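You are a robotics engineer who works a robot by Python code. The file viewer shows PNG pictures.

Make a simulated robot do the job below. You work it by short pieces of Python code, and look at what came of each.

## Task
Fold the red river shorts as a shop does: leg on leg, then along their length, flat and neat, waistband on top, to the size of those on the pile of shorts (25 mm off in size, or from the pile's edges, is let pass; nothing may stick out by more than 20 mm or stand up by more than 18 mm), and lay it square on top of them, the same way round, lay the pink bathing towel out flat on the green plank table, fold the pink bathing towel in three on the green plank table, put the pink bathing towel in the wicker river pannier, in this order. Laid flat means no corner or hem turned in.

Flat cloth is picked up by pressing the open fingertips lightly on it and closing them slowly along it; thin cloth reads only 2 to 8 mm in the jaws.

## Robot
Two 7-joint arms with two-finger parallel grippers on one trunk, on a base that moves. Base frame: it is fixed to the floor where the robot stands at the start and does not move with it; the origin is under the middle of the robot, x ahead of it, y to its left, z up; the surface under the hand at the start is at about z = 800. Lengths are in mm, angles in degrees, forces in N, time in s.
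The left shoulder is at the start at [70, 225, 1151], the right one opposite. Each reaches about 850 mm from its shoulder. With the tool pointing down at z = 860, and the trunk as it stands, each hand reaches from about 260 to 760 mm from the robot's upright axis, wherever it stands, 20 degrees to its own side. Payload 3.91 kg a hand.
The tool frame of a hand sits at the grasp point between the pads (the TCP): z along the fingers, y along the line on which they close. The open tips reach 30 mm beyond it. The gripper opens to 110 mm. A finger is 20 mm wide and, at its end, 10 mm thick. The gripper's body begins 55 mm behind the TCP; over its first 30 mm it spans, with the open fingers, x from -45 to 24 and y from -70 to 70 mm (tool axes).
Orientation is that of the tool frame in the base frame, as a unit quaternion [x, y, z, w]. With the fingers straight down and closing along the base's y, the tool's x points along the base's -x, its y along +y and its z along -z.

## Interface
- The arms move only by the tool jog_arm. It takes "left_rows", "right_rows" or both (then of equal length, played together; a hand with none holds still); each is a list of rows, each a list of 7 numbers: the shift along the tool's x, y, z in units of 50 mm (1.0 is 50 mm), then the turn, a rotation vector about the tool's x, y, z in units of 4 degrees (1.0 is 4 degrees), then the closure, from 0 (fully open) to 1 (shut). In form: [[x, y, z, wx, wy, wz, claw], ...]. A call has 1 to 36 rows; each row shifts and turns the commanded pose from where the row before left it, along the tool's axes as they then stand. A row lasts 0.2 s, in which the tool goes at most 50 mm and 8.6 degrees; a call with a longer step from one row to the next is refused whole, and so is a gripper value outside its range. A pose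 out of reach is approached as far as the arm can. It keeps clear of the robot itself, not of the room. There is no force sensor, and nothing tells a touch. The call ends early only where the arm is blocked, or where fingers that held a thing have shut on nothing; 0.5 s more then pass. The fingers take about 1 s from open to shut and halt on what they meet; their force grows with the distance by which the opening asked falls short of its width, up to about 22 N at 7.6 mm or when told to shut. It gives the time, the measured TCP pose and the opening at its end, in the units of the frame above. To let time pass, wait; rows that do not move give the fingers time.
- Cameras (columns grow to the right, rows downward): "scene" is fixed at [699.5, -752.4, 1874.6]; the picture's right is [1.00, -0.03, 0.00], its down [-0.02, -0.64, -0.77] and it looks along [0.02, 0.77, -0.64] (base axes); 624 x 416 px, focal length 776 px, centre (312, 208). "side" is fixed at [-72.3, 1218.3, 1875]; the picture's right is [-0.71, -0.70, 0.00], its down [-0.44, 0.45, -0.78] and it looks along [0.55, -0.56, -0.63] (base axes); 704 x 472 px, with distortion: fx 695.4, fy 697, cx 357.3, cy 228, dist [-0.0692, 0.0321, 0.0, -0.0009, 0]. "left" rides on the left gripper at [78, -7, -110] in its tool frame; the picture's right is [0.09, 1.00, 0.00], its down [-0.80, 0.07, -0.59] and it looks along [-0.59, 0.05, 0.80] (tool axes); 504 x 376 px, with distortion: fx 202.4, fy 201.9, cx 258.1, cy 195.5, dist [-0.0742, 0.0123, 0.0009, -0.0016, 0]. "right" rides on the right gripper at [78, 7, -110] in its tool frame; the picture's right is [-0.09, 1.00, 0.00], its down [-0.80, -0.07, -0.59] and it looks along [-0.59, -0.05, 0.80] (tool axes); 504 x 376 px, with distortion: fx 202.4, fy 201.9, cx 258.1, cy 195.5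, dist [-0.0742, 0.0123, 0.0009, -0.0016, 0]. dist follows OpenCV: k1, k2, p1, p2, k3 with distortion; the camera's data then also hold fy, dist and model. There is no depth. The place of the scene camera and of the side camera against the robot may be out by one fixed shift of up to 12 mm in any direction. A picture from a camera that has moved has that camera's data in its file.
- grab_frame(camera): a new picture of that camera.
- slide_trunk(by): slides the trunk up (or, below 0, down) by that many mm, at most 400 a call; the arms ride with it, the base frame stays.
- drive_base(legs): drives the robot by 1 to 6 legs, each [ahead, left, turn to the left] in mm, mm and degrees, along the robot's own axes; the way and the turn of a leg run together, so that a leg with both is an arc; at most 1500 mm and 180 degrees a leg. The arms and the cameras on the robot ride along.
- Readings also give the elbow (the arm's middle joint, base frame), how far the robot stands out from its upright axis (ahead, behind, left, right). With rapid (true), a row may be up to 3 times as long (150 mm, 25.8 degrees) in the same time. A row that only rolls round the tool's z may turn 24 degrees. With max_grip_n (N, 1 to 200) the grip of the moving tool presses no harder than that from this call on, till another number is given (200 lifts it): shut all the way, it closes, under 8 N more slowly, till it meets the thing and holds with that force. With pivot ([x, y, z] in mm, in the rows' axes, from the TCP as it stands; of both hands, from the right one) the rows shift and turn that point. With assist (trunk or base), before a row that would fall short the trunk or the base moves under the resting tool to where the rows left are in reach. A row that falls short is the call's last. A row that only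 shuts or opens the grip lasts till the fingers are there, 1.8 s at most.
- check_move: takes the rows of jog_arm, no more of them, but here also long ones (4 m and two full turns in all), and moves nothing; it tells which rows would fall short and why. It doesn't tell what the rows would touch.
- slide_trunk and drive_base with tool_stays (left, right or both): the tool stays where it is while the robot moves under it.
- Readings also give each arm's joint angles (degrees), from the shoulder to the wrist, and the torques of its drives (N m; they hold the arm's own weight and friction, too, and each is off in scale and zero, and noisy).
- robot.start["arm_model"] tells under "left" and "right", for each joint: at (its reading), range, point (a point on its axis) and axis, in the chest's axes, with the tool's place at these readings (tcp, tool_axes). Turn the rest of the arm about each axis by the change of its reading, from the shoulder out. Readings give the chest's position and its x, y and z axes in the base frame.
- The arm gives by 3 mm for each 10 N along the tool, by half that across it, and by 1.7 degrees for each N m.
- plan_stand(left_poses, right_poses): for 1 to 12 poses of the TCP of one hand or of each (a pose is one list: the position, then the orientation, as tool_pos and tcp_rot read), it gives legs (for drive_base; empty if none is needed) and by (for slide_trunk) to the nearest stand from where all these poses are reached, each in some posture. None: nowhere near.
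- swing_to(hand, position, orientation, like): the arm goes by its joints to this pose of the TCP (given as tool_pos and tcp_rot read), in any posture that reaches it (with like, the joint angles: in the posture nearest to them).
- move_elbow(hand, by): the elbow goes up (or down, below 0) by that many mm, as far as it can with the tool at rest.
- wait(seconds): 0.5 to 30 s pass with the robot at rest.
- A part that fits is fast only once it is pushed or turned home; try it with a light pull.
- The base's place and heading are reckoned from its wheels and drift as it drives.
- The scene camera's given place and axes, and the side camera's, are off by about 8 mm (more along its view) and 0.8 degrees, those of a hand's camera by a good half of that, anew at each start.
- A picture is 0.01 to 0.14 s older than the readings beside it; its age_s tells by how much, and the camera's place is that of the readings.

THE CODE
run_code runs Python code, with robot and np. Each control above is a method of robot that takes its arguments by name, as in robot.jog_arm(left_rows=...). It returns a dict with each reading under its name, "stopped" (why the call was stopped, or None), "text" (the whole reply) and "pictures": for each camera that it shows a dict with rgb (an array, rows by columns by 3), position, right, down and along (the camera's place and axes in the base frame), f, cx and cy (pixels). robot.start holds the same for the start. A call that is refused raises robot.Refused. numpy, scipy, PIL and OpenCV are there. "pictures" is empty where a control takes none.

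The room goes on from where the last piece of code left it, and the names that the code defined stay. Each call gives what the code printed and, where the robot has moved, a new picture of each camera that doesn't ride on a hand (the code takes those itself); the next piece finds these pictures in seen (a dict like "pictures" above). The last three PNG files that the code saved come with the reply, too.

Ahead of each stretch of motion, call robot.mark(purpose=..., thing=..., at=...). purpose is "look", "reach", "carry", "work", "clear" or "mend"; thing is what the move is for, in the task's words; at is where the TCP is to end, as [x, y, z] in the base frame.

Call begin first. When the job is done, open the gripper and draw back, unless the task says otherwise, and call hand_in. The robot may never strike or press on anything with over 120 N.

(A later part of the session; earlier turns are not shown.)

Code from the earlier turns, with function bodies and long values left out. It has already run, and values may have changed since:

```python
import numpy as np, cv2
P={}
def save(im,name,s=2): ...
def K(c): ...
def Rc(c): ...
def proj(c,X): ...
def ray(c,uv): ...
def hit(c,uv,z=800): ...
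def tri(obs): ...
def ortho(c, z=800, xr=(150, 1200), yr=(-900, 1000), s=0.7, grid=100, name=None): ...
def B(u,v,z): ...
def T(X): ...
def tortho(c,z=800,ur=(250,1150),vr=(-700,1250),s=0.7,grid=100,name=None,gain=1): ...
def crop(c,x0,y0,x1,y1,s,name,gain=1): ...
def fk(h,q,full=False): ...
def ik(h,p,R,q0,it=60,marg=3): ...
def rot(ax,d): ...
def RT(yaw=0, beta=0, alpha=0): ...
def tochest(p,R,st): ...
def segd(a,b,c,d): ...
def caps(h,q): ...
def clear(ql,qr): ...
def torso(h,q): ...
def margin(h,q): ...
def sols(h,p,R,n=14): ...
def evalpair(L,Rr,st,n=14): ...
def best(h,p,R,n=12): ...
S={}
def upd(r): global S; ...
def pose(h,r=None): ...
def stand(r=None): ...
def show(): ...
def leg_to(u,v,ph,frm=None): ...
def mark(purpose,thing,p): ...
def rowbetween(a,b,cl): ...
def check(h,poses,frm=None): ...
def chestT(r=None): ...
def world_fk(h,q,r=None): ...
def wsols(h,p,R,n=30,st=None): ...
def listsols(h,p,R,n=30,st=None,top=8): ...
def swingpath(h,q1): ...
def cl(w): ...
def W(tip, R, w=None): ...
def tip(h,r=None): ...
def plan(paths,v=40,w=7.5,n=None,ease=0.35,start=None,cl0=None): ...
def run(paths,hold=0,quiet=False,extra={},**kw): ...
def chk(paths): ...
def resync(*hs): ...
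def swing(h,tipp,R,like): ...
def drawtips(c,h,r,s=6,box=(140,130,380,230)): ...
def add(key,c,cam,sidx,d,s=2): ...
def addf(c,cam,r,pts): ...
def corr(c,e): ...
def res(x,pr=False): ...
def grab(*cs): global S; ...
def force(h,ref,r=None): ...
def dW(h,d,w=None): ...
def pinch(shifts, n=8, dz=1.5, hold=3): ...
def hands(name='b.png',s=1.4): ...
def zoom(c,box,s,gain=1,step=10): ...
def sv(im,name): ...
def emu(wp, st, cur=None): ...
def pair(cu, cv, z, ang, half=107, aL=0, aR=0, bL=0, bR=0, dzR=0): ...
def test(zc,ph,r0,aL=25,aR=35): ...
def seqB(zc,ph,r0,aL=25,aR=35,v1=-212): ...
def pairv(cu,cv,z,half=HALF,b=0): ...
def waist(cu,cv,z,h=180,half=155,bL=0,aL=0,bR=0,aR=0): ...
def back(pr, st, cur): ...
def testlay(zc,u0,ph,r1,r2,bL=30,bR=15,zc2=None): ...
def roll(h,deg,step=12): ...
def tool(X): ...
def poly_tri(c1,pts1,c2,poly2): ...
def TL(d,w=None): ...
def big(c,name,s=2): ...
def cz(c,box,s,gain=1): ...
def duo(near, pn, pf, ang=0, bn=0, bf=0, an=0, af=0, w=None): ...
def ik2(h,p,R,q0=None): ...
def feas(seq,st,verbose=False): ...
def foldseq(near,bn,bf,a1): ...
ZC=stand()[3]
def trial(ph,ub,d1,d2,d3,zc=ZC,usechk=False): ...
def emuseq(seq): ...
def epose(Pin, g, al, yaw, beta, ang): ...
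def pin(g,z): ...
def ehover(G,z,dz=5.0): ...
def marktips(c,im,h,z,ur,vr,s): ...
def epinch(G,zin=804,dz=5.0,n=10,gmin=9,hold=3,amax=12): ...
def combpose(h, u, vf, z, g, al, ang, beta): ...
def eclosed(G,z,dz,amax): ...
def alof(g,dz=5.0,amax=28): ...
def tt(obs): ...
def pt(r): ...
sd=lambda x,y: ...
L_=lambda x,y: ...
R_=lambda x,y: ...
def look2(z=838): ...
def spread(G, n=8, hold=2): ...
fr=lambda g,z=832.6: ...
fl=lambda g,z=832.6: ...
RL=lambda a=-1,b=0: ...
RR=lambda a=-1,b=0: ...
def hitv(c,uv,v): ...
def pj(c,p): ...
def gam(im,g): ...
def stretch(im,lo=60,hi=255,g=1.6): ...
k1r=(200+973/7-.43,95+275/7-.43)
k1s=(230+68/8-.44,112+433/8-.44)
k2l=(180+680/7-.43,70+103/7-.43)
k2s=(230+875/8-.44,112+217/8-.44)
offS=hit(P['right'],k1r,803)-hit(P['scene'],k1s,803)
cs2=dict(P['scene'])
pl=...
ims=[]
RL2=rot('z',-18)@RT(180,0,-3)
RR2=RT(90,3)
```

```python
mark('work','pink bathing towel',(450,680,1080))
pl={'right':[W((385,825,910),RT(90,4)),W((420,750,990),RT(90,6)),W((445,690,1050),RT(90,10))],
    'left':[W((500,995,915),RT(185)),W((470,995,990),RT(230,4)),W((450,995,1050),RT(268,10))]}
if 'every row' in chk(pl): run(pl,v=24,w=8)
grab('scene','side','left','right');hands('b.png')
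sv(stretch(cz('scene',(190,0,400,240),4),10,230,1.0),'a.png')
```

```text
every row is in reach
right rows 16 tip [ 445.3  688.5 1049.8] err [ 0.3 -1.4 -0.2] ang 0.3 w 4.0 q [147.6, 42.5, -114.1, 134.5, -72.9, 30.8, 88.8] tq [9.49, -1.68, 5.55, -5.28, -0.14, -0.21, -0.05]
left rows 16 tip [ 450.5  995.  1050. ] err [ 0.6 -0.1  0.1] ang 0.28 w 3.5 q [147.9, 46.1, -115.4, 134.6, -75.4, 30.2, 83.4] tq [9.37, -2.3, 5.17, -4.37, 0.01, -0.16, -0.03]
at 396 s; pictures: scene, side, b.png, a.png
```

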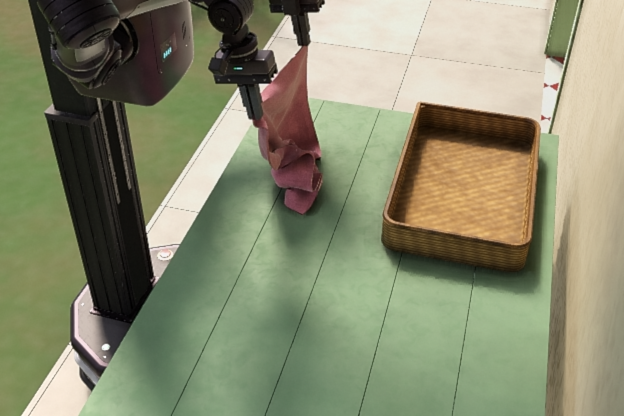

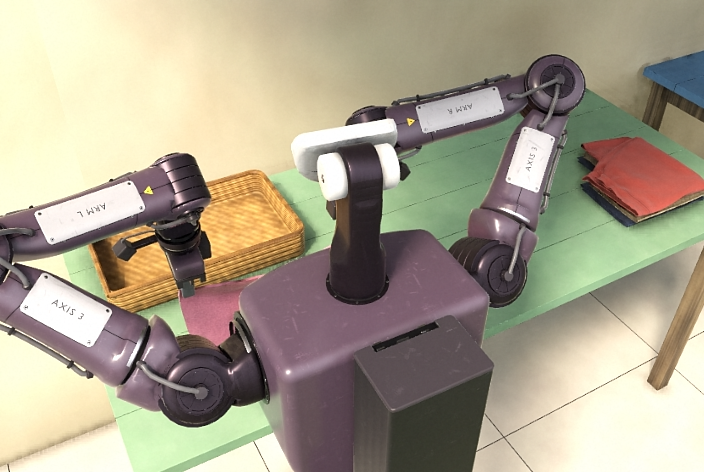

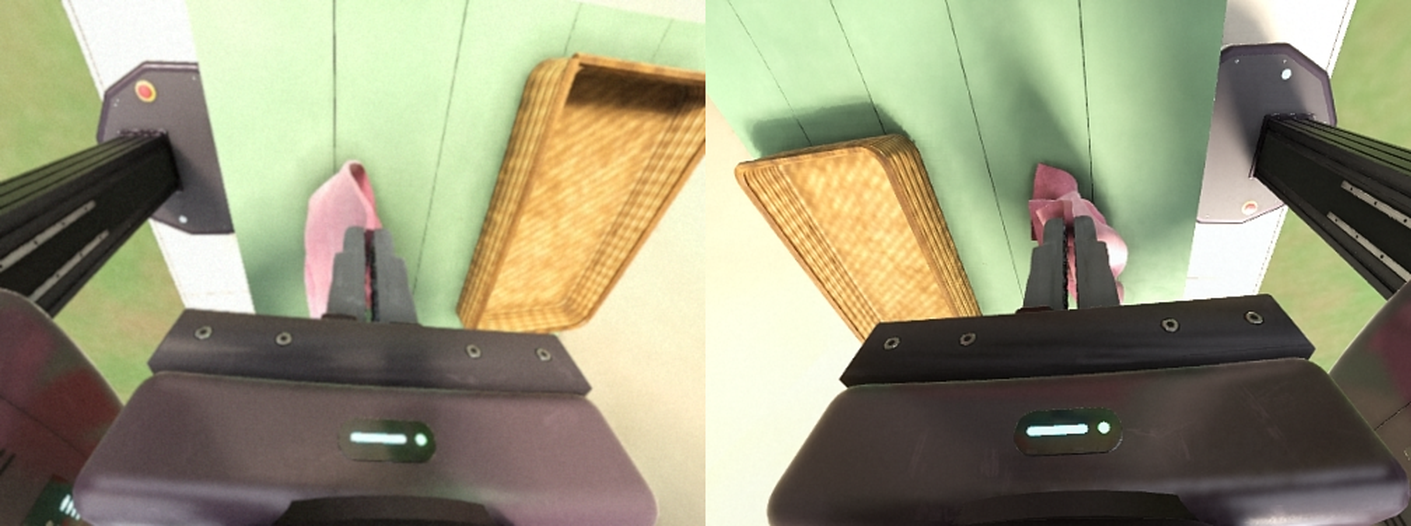

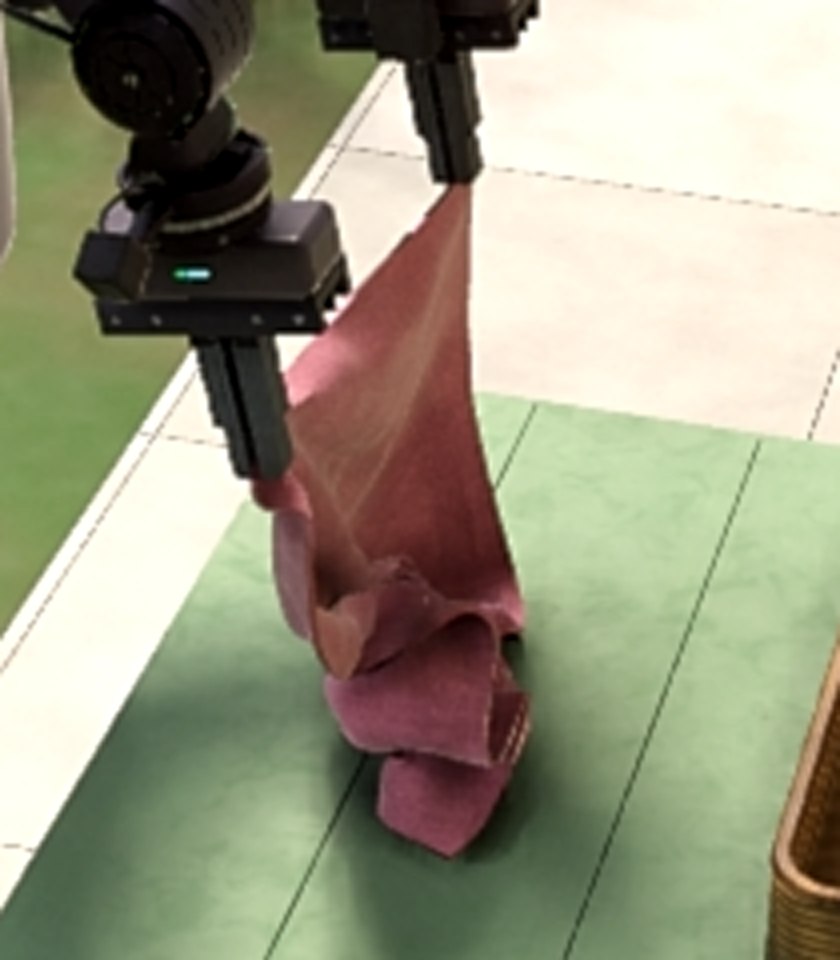

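```python
im0=cz('side',(160,250,280,350),7,1.3)
print(S['trunk travel left (down, up)'])
r=upd(robot.slide_trunk(by=240));resync()
print(r.get('stopped'),stand(),tip('left'),tip('right'),S['left_width'],S['right_width'])
grab('scene','side','left','right');hands('b.png')
sv(stretch(cz('scene',(170,0,400,260),4),10,230,1.0),'a.png')
sv(im0,'c.png')
```

```text
[-676.0, 264.0]
None [ 7.98971575e+01  8.33423694e+02 -1.00000000e-01  1.42040000e+03] [ 450.44953677  994.13269005 1288.84442888] [ 445.92351305  688.37857778 1289.44408127] 3.5 4.0
at 400 s; pictures: scene, side, b.png, a.png, c.png
```

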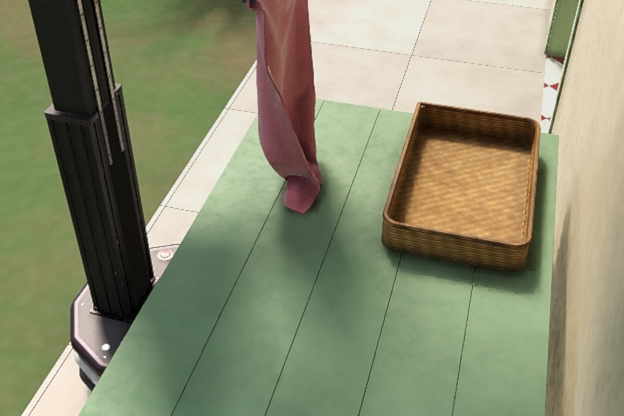

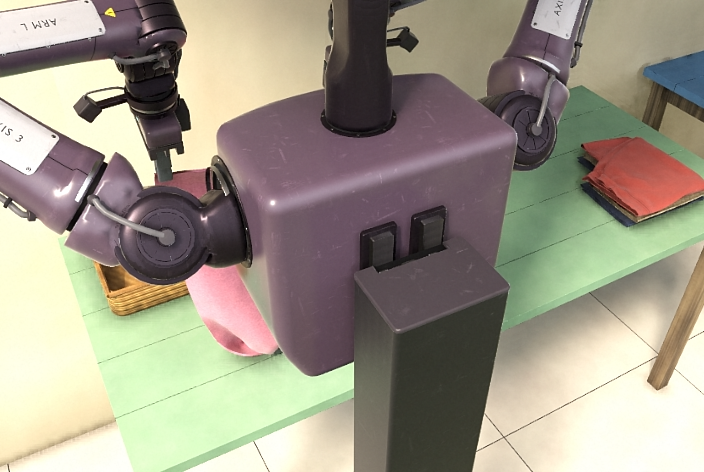

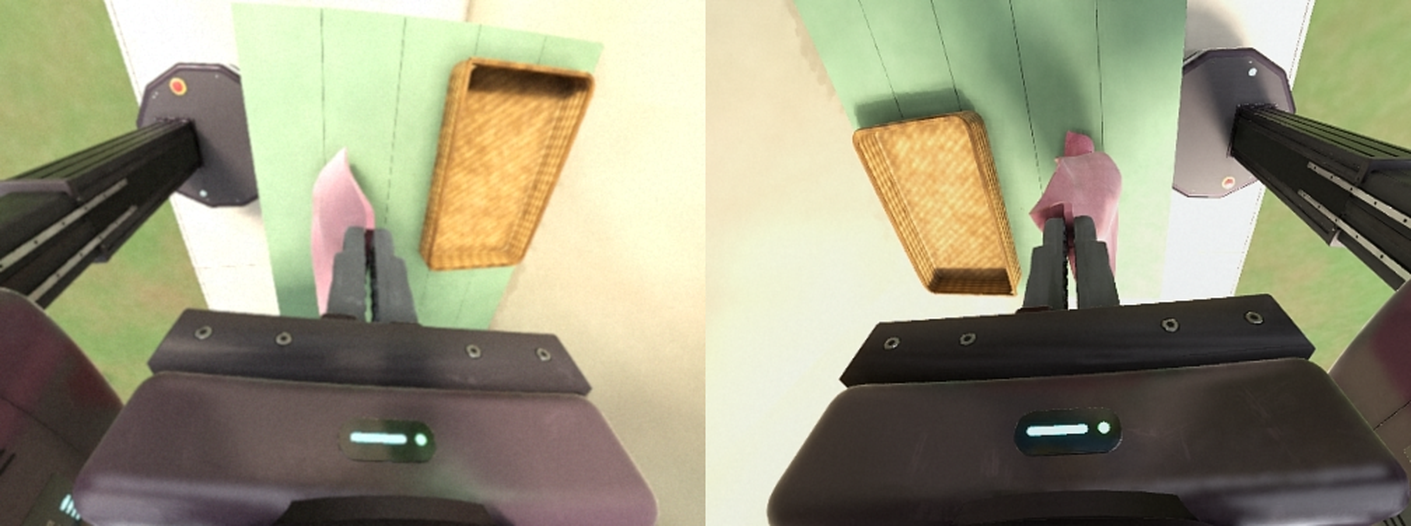

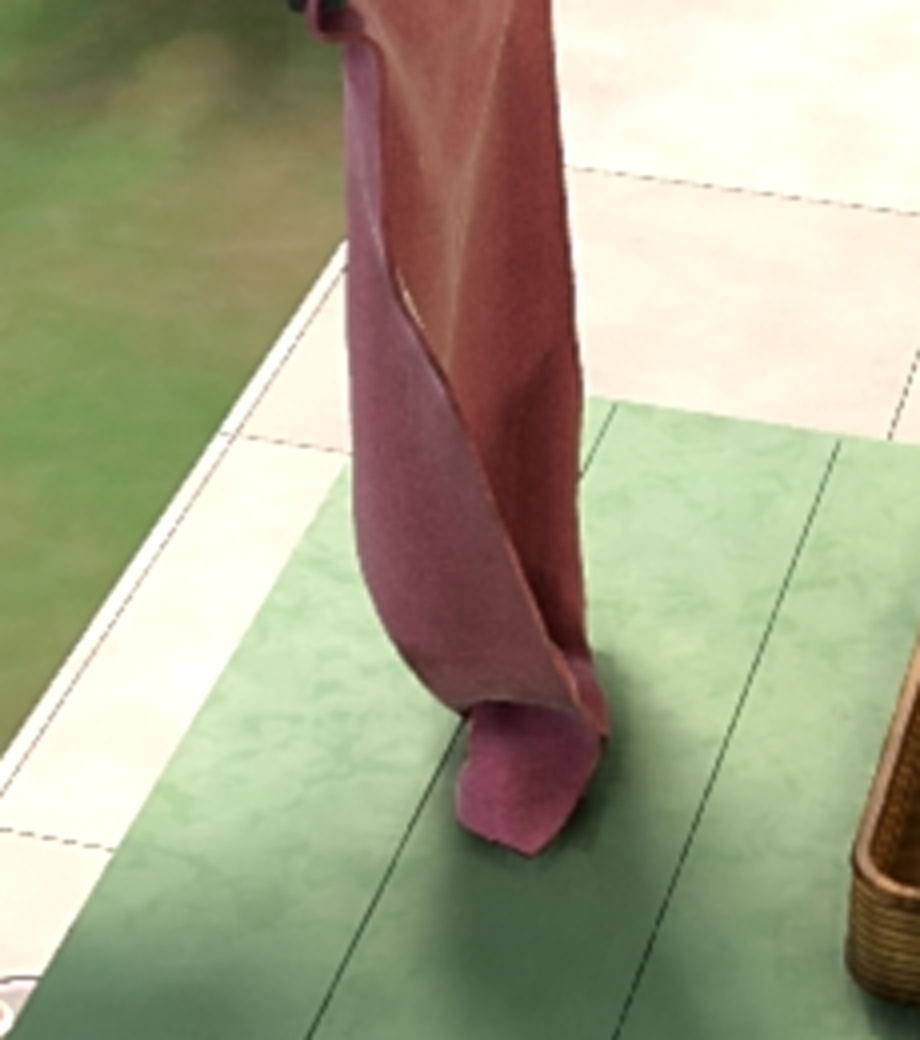

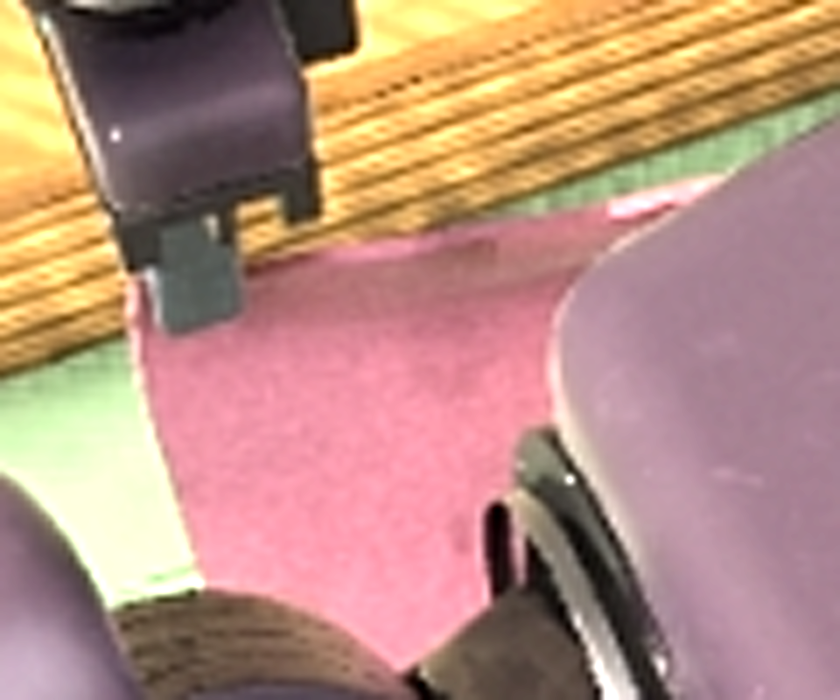

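```python
ref=dict(S)
pl={'right':[W((490,684,1380),RT(90,28)),W((530,680,1470),RT(90,45))],
    'left':[W((490,996,1380),RT(270,28)),W((530,996,1470),RT(270,45))]}
if 'every row' in chk(pl): run(pl,v=24,w=5)
grab('scene','side','left','right');hands('b.png')
sv(stretch(cz('scene',(170,0,400,260),4),10,230,1.0),'a.png')
```

```text
every row is in reach
right rows 10 tip [ 529.9  678.5 1470.5] err [-0.1 -1.5  0.5] ang 0.16 w 4.0 q [164.4, 44.4, -109.1, 127.3, -78.8, 17.5, 81.0] tq [7.94, -1.48, 4.63, -7.12, -0.22, -0.85, -0.08]
left rows 10 tip [ 529.6  996.8 1470.8] err [-0.5  0.9  0.8] ang 0.36 w 3.5 q [164.1, 47.2, -108.4, 128.1, -80.4, 17.1, 79.4] tq [7.09, -2.77, 4.59, -5.82, -0.08, -0.95, 0.04]
at 404 s; pictures: scene, side, b.png, a.png
```

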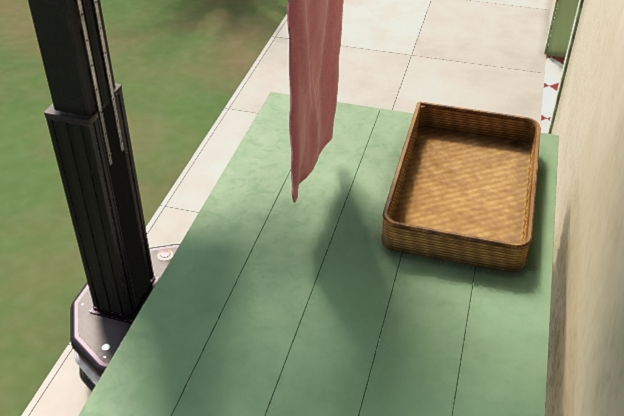

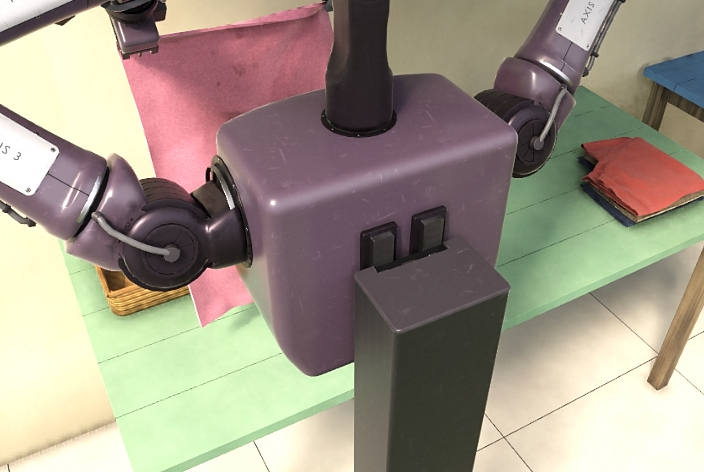

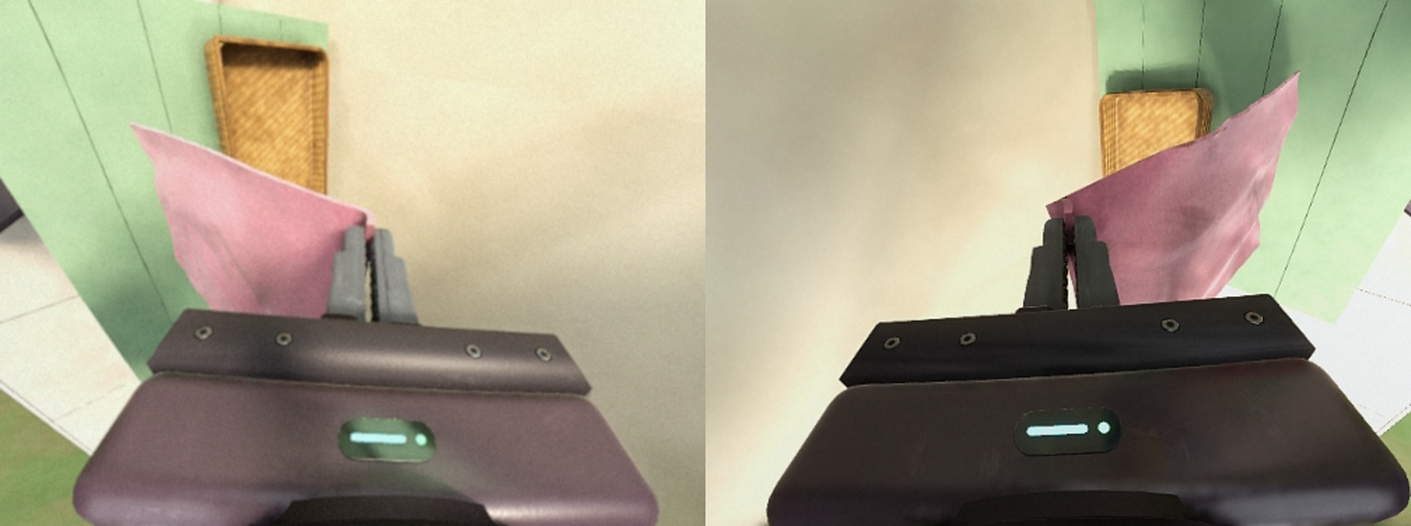

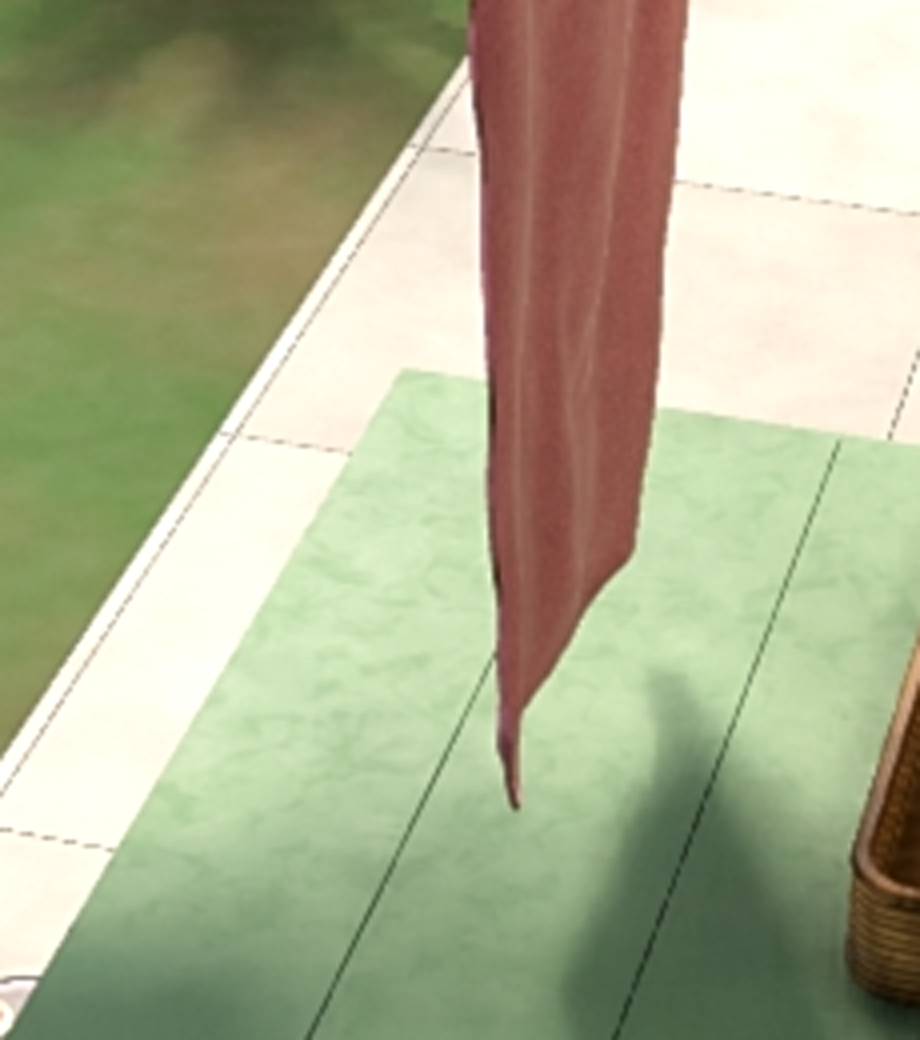

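```python
grab('scene','side','left','right');hands('b.png')
cs2=dict(P['scene']);cs2['position']=P['scene']['position']+offS
def pinkmask(im):
    im=im.astype(int);return (im[...,0]>im[...,1]+25)&(im[...,2]>im[...,1]-5)&(im[...,0]>im[...,2]+8)
m=pinkmask(P['scene']['rgb']);m[:, :250]=0;m[:,360:]=0;ys,xs=np.nonzero(m);i=ys.argmax();br_s=(xs[i],ys[i]);print(br_s)
m=pinkmask(P['right']['rgb']);m[220:]=0;ys,xs=np.nonzero(m);i=(xs-ys).argmax();br_r=(xs[i],ys[i]);print(br_r)
m=pinkmask(P['left']['rgb']);m[220:]=0;m[:,:60]=0;ys,xs=np.nonzero(m);i=(xs+ys).argmin();bl_l=(xs[i],ys[i]);print(bl_l)
m=pinkmask(P['side']['rgb']);m[:300]=0;m[:,245:]=0;m[:,:180]=0;ys,xs=np.nonzero(m);i=(ys-0.3*xs).argmax();bl_d=(xs[i],ys[i]);print(bl_d)
print('BR',pt(tri([(cs2,br_s),(P['right'],br_r)])))
print('BL',pt(tri([(P['side'],bl_d),(P['left'],bl_l)])),pt(tri([(cs2,(329,137)),(P['left'],bl_l)])))
sv(cz('side',(100,0,360,140),5,1.1),'a.png')
```

```text
(np.int64(293), np.int64(196))
(np.int64(420), np.int64(54))
(np.int64(96), np.int64(92))
(np.int64(203), np.int64(328))
BR (array([538.1, 631.6, 915.1]), array([6.6, 6.6]))
BL (array([523.8, 957.8, 890.7]), array([5.2, 5.2])) (array([529.7, 953.3, 836.7]), array([2.3, 2.3]))
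at 407 s; pictures: b.png, a.png
```

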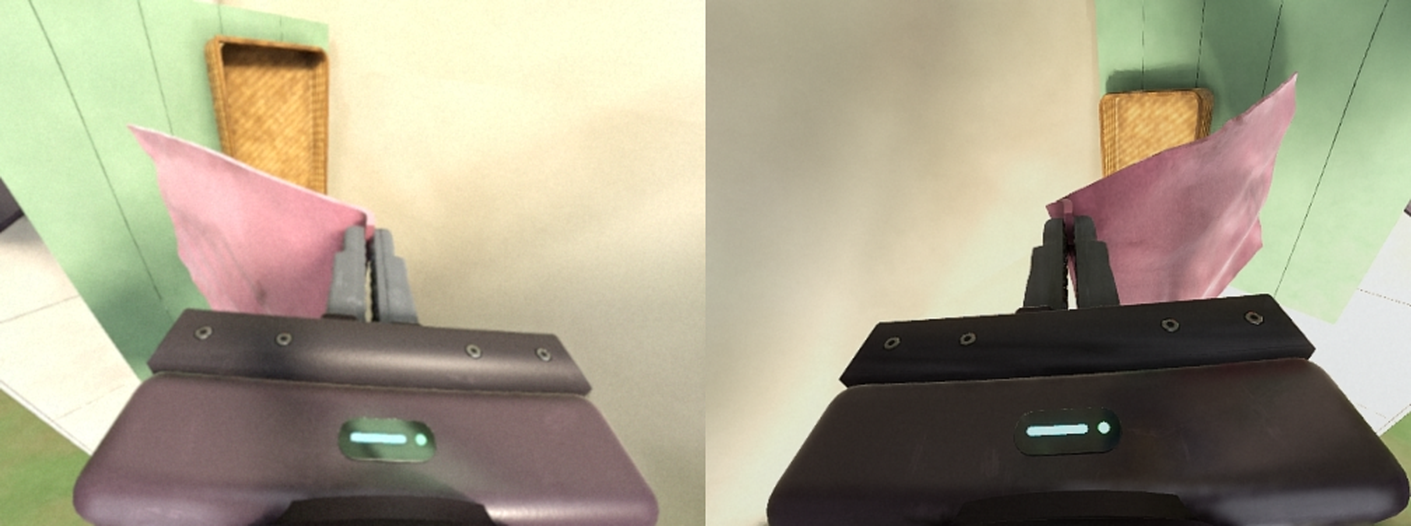

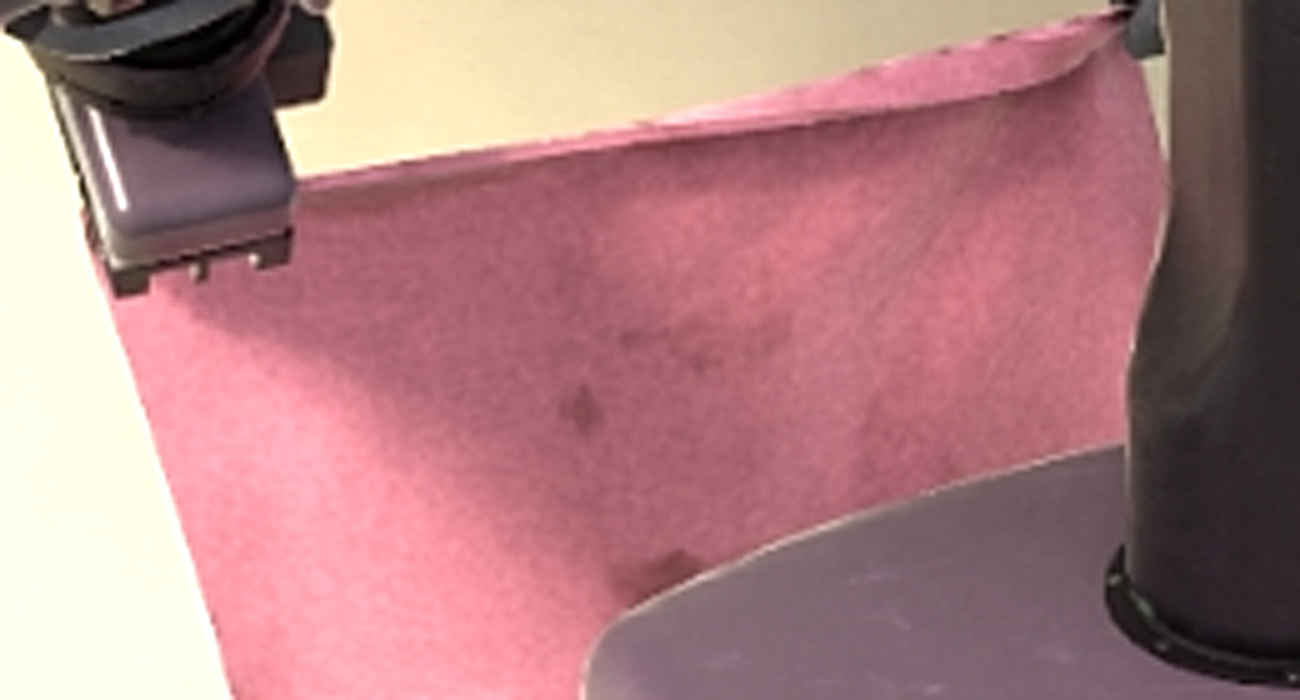

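```python
def two(u,vc,z,b,half=159,w=None,yl=270,yr=90):
    return {'left':W((u,vc+half,z),RT(yl,b),w),'right':W((u,vc-half,z),RT(yr,b),w)}
zc=stand()[3]
for ub,ub2 in ((200,70),(240,70)):
    L1=(ub,300,0,zc);L2=(ub2,300,0,zc)
    seq=[(L1,two(800,300,1460,55)),(L1,two(985,300,1420,62)),(L1,two(960,300,1350,58)),(L1,two(850,300,1230,46)),(L1,two(700,300,1070,28)),(L1,two(ub+330,300,ub+330+385,10)),(L2,two(385,300,815,0))]
    print(ub,feas(seq,None,True)[:2]);chk(emuseq(seq))
```

```text
[ 138.   42. -105.  108.  -73.  -11.   65.] [ 136.   42. -102.  108.  -74.  -12.   65.] 0.0 222 231 233
[ 120.   28. -112.   73.  -47.  -17.   45.] [ 119.   28. -110.   73.  -48.  -18.   44.] 0.0 222 241 242
[ 117.   31. -114.   81.  -46.  -20.   48.] [ 116.   31. -111.   81.  -47.  -21.   47.] 0.1 222 245 247
[ 113.   39. -116.  102.  -53.  -25.   59.] [ 112.   39. -113.  102.  -55.  -26.   58.] 0.0 222 244 246
[ 102.   42. -122.  116.  -55.  -29.   69.] [ 100.   42. -120.  116.  -57.  -29.   68.] 0.0 222 219 221
[  82.   38. -131.  117.  -46.  -34.   70.] [  81.   39. -129.  117.  -47.  -35.   70.] 0.0 222 155 155
[  70.   30. -133.   96.  -39.  -22.   63.] [  69.   30. -131.   96.  -40.  -22.   62.] 0.0 222 157 157
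200 (np.float64(0.050008069301235344), np.float64(154.99441499766806))
every row is in reach
[ 141.   45. -103.  116.  -77.   -9.   71.] [ 139.   45. -101.  116.  -78.  -10.   70.] 0.1 222 213 215
[ 123.   33. -112.   85.  -50.  -20.   49.] [ 122.   33. -109.   84.  -51.  -21.   48.] 0.2 222 246 248
[ 120.   36. -114.   92.  -50.  -24.   53.] [ 118.   36. -111.   92.  -51.  -25.   52.] 0.0 222 249 251
[ 116.   42. -116.  111.  -57.  -28.   64.] [ 114.   43. -114.  111.  -58.  -28.   64.] 0.0 222 231 233
[ 103.   43. -124.  124.  -57.  -32.   74.] [ 101.   44. -121.  124.  -59.  -33.   74.] 0.0 222 197 198
[  88.   40. -130.  123.  -52.  -32.   75.] [  87.   41. -128.  123.  -53.  -32.   75.] 0.0 222 157 157
[  71.   29. -133.   96.  -38.  -21.   63.] [  69.   30. -131.   96.  -40.  -22.   62.] 0.0 222 157 157
240 (np.float64(0.1983810827151771), np.float64(156.6722521216979))
every row is in reach
at 407 s; pictures: scene, side
```

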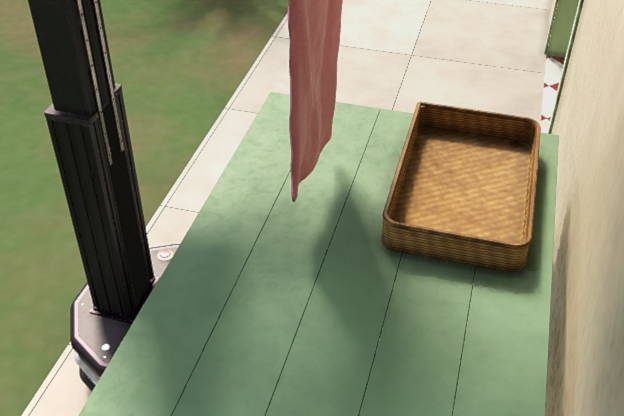

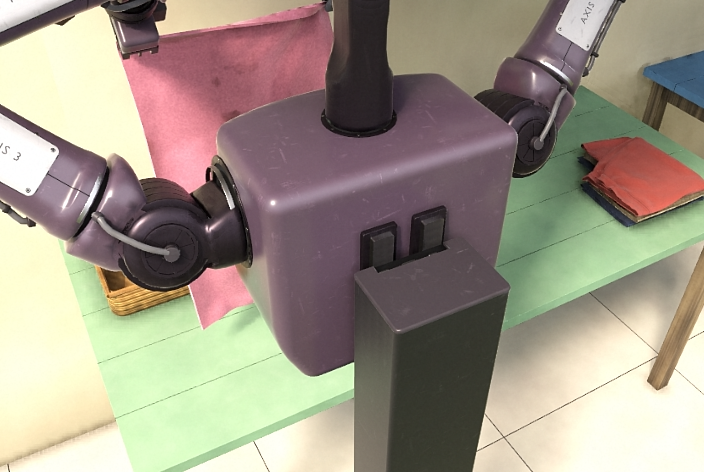

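```python
VC=335
for ub in (160,180):
    L1=(ub,VC,0,zc)
    seq=[(L1,two(800,VC,1460,55)),(L1,two(975,VC,1420,68)),(L1,two(950,VC,1350,62)),(L1,two(840,VC,1230,48)),(L1,two(690,VC,1070,28)),(L1,two(520,VC,905,8)),(L1,two(385,VC,815,-8)),(L1,two(350,VC,803,0))]
    print(ub,feas(seq,None)[:2]);t=chk(emuseq(seq))
```

```text
160 (np.float64(0.2929780992592674), np.float64(60.60154397799943))
every row is in reach
180 (np.float64(0.20281446568996833), np.float64(48.26166495251172))
every row is in reach
at 407 s; pictures: scene, side
```

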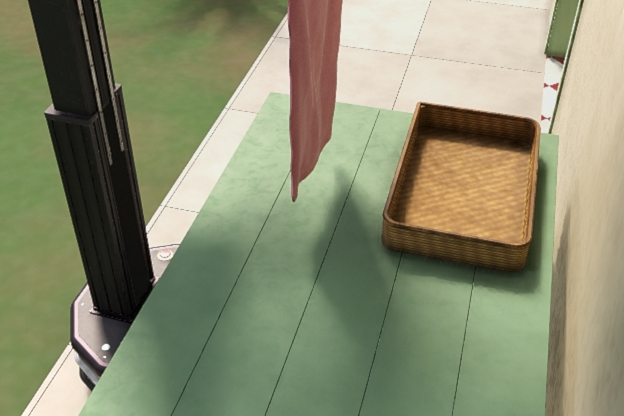

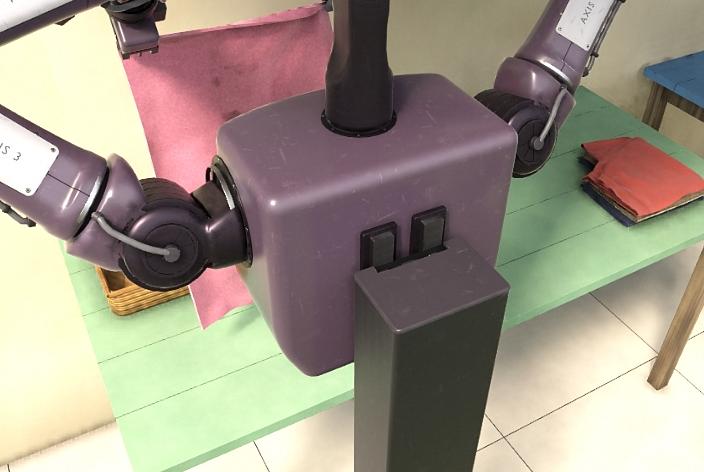

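```python
mark('carry','pink bathing towel',(385,VC+159,845))
r=upd(robot.drive_base(legs=[leg_to(158,VC,0)]));resync()
print(r.get('stopped'),stand(),tip('left'),tip('right'))
a=two(800,VC,1462,56);b=two(972,VC,1435,68)
pl={h:[a[h],b[h]] for h in a}
if 'every row' in chk(pl): run(pl,v=24,w=4)
grab('scene','side','left','right');hands('b.png')
```

```text
None [ 1.53987661e+02  3.34567034e+02 -3.00000000e-01  1.42080000e+03] [ 602.71156005  499.97528382 1470.93515428] [ 602.90121789  181.93590157 1470.86912733]
every row is in reach
left rows 18 tip [ 973.6  492.3 1435.1] err [ 1.6 -1.8  0.1] ang 0.25 w 3.5 q [124.6, 24.1, -122.9, 71.4, -37.1, -16.2, 49.0] tq [20.77, 0.64, 6.53, -4.71, 1.11, -0.92, 0.0]
right rows 18 tip [ 972.2  174.4 1434.6] err [ 0.2 -1.5 -0.4] ang 0.09 w 4.0 q [124.8, 23.0, -123.7, 71.0, -36.4, -15.5, 49.9] tq [21.4, 1.39, 6.88, -6.14, 1.1, -0.91, -0.05]
at 416 s; pictures: scene, side, b.png
```

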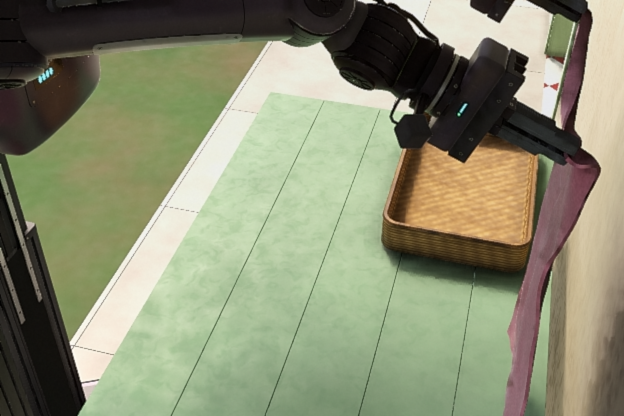

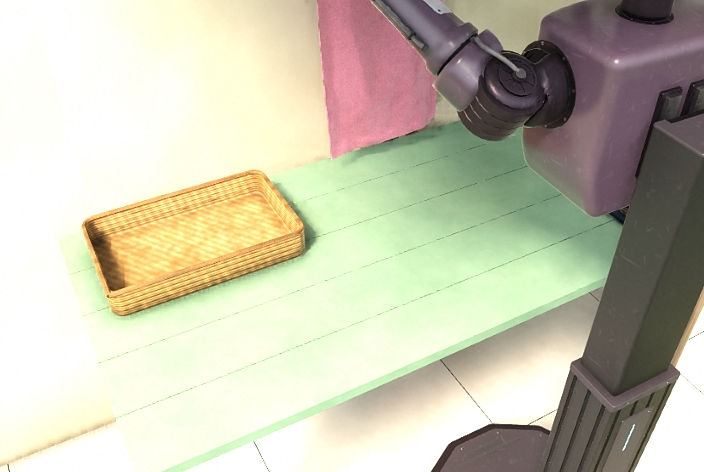

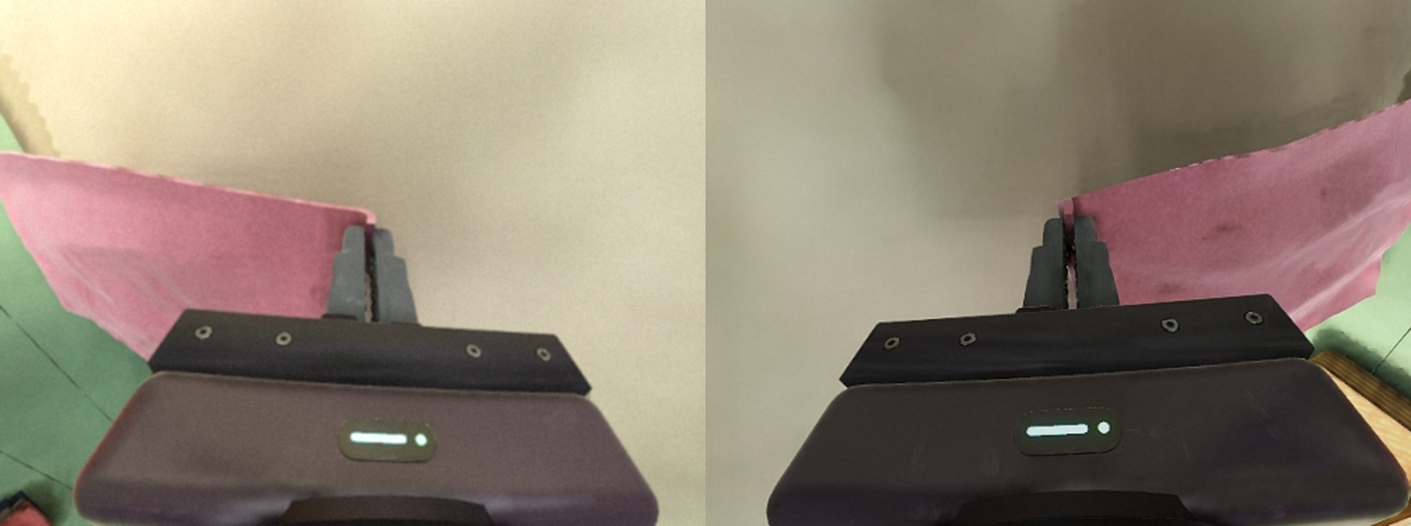

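```python
mark('work','pink bathing towel',(388,VC+159,850))
ws=[two(966,VC,1392,65),two(925,VC,1348,60),two(835,VC,1255,49),two(690,VC,1105,30),two(520,VC,935,9),two(430,VC,855,0),two(388,VC,822,-5)]
pl={h:[x[h] for x in ws] for h in ('left','right')}
if 'every row' in chk(pl): run(pl,v=30,w=5)
grab('scene','side','left','right');hands('b.png')
o1=tortho(P['scene'],803,(300,1060),(100,620),1.1,50);o2=tortho(P['side'],803,(300,1060),(100,620),1.1,50)
sv(np.hstack([o1,o2]),'a.png')
```

```text
every row is in reach
left rows 30 tip [388.8 494.1 821.7] err [ 0.7  0.1 -0.3] ang 0.22 w 3.5 q [60.2, 38.3, -123.8, 105.2, -44.8, -30.8, 60.5] tq [10.71, 1.61, 4.06, 5.05, -0.36, -0.11, 0.07]
right rows 30 tip [388.3 175.3 821.5] err [ 0.1 -0.7 -0.5] ang 0.42 w 4.0 q [60.9, 36.9, -124.5, 104.9, -44.9, -30.6, 61.4] tq [10.63, 2.65, 3.83, 4.29, -0.45, 0.01, -0.03]
at 423 s; pictures: scene, side, b.png, a.png
```

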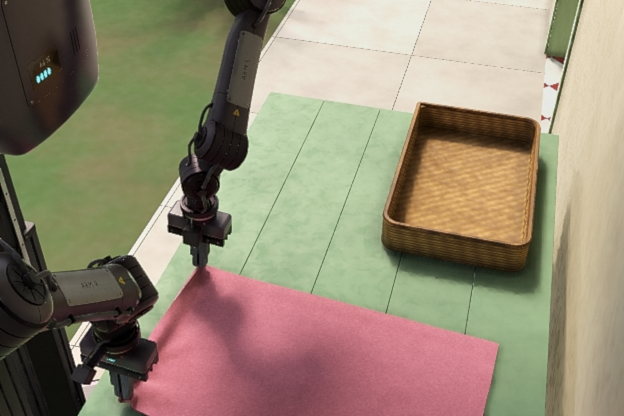

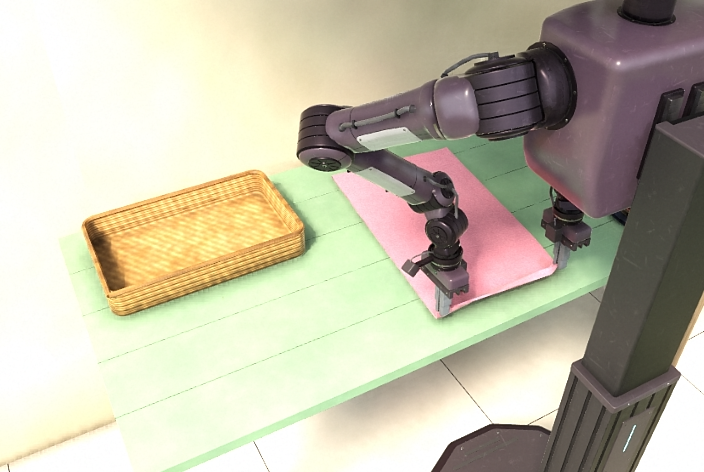

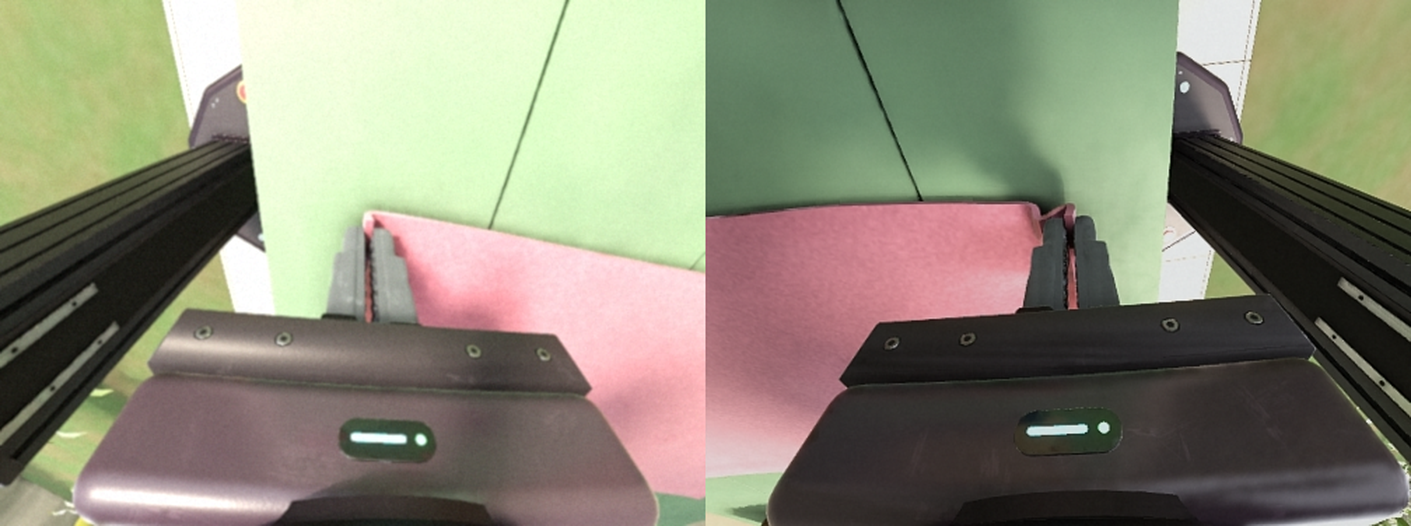

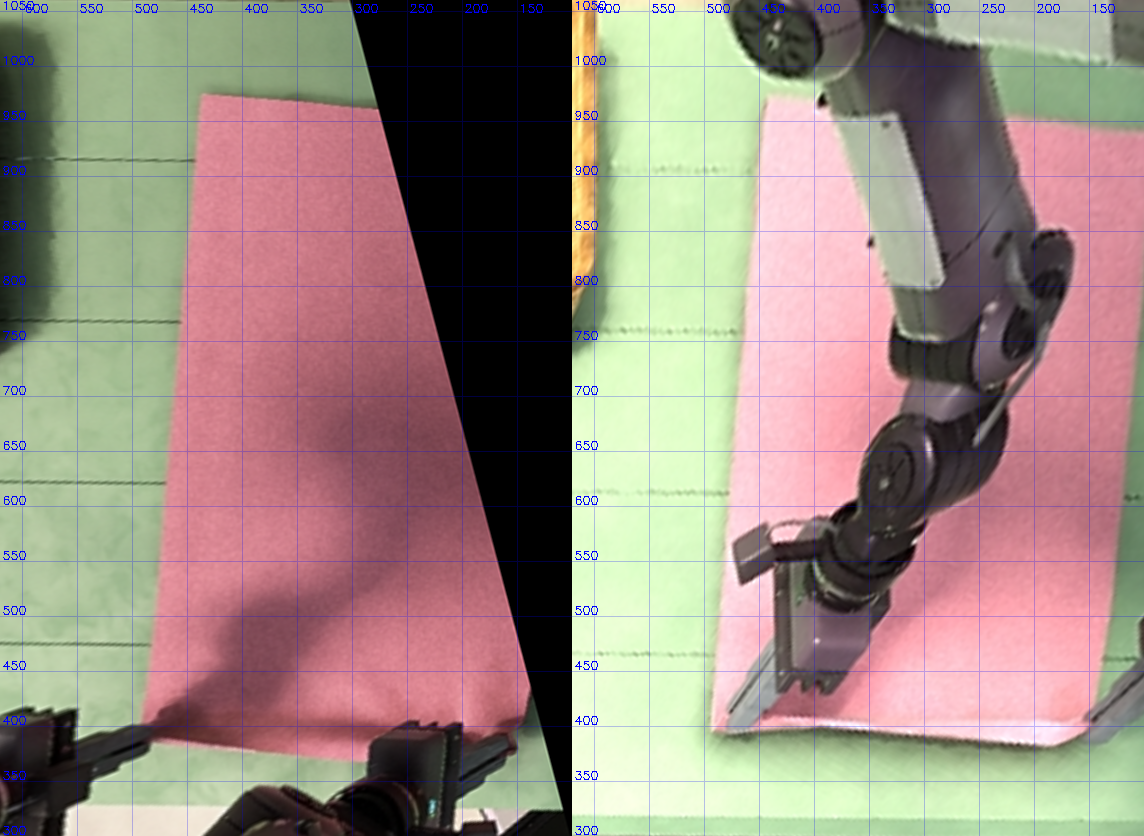

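```python
sv(np.hstack([stretch(cz('left',(225,130,315,215),8),30,255,1.5),stretch(cz('right',(205,125,295,210),8),10,230,1.0)]),'a.png')
sv(np.vstack([stretch(cz('side',(425,240,585,330),7),30,255,1.5),stretch(cz('scene',(80,330,240,416),7),10,230,1.0)]),'b.png')
```

```text
at 423 s; pictures: a.png, b.png
```

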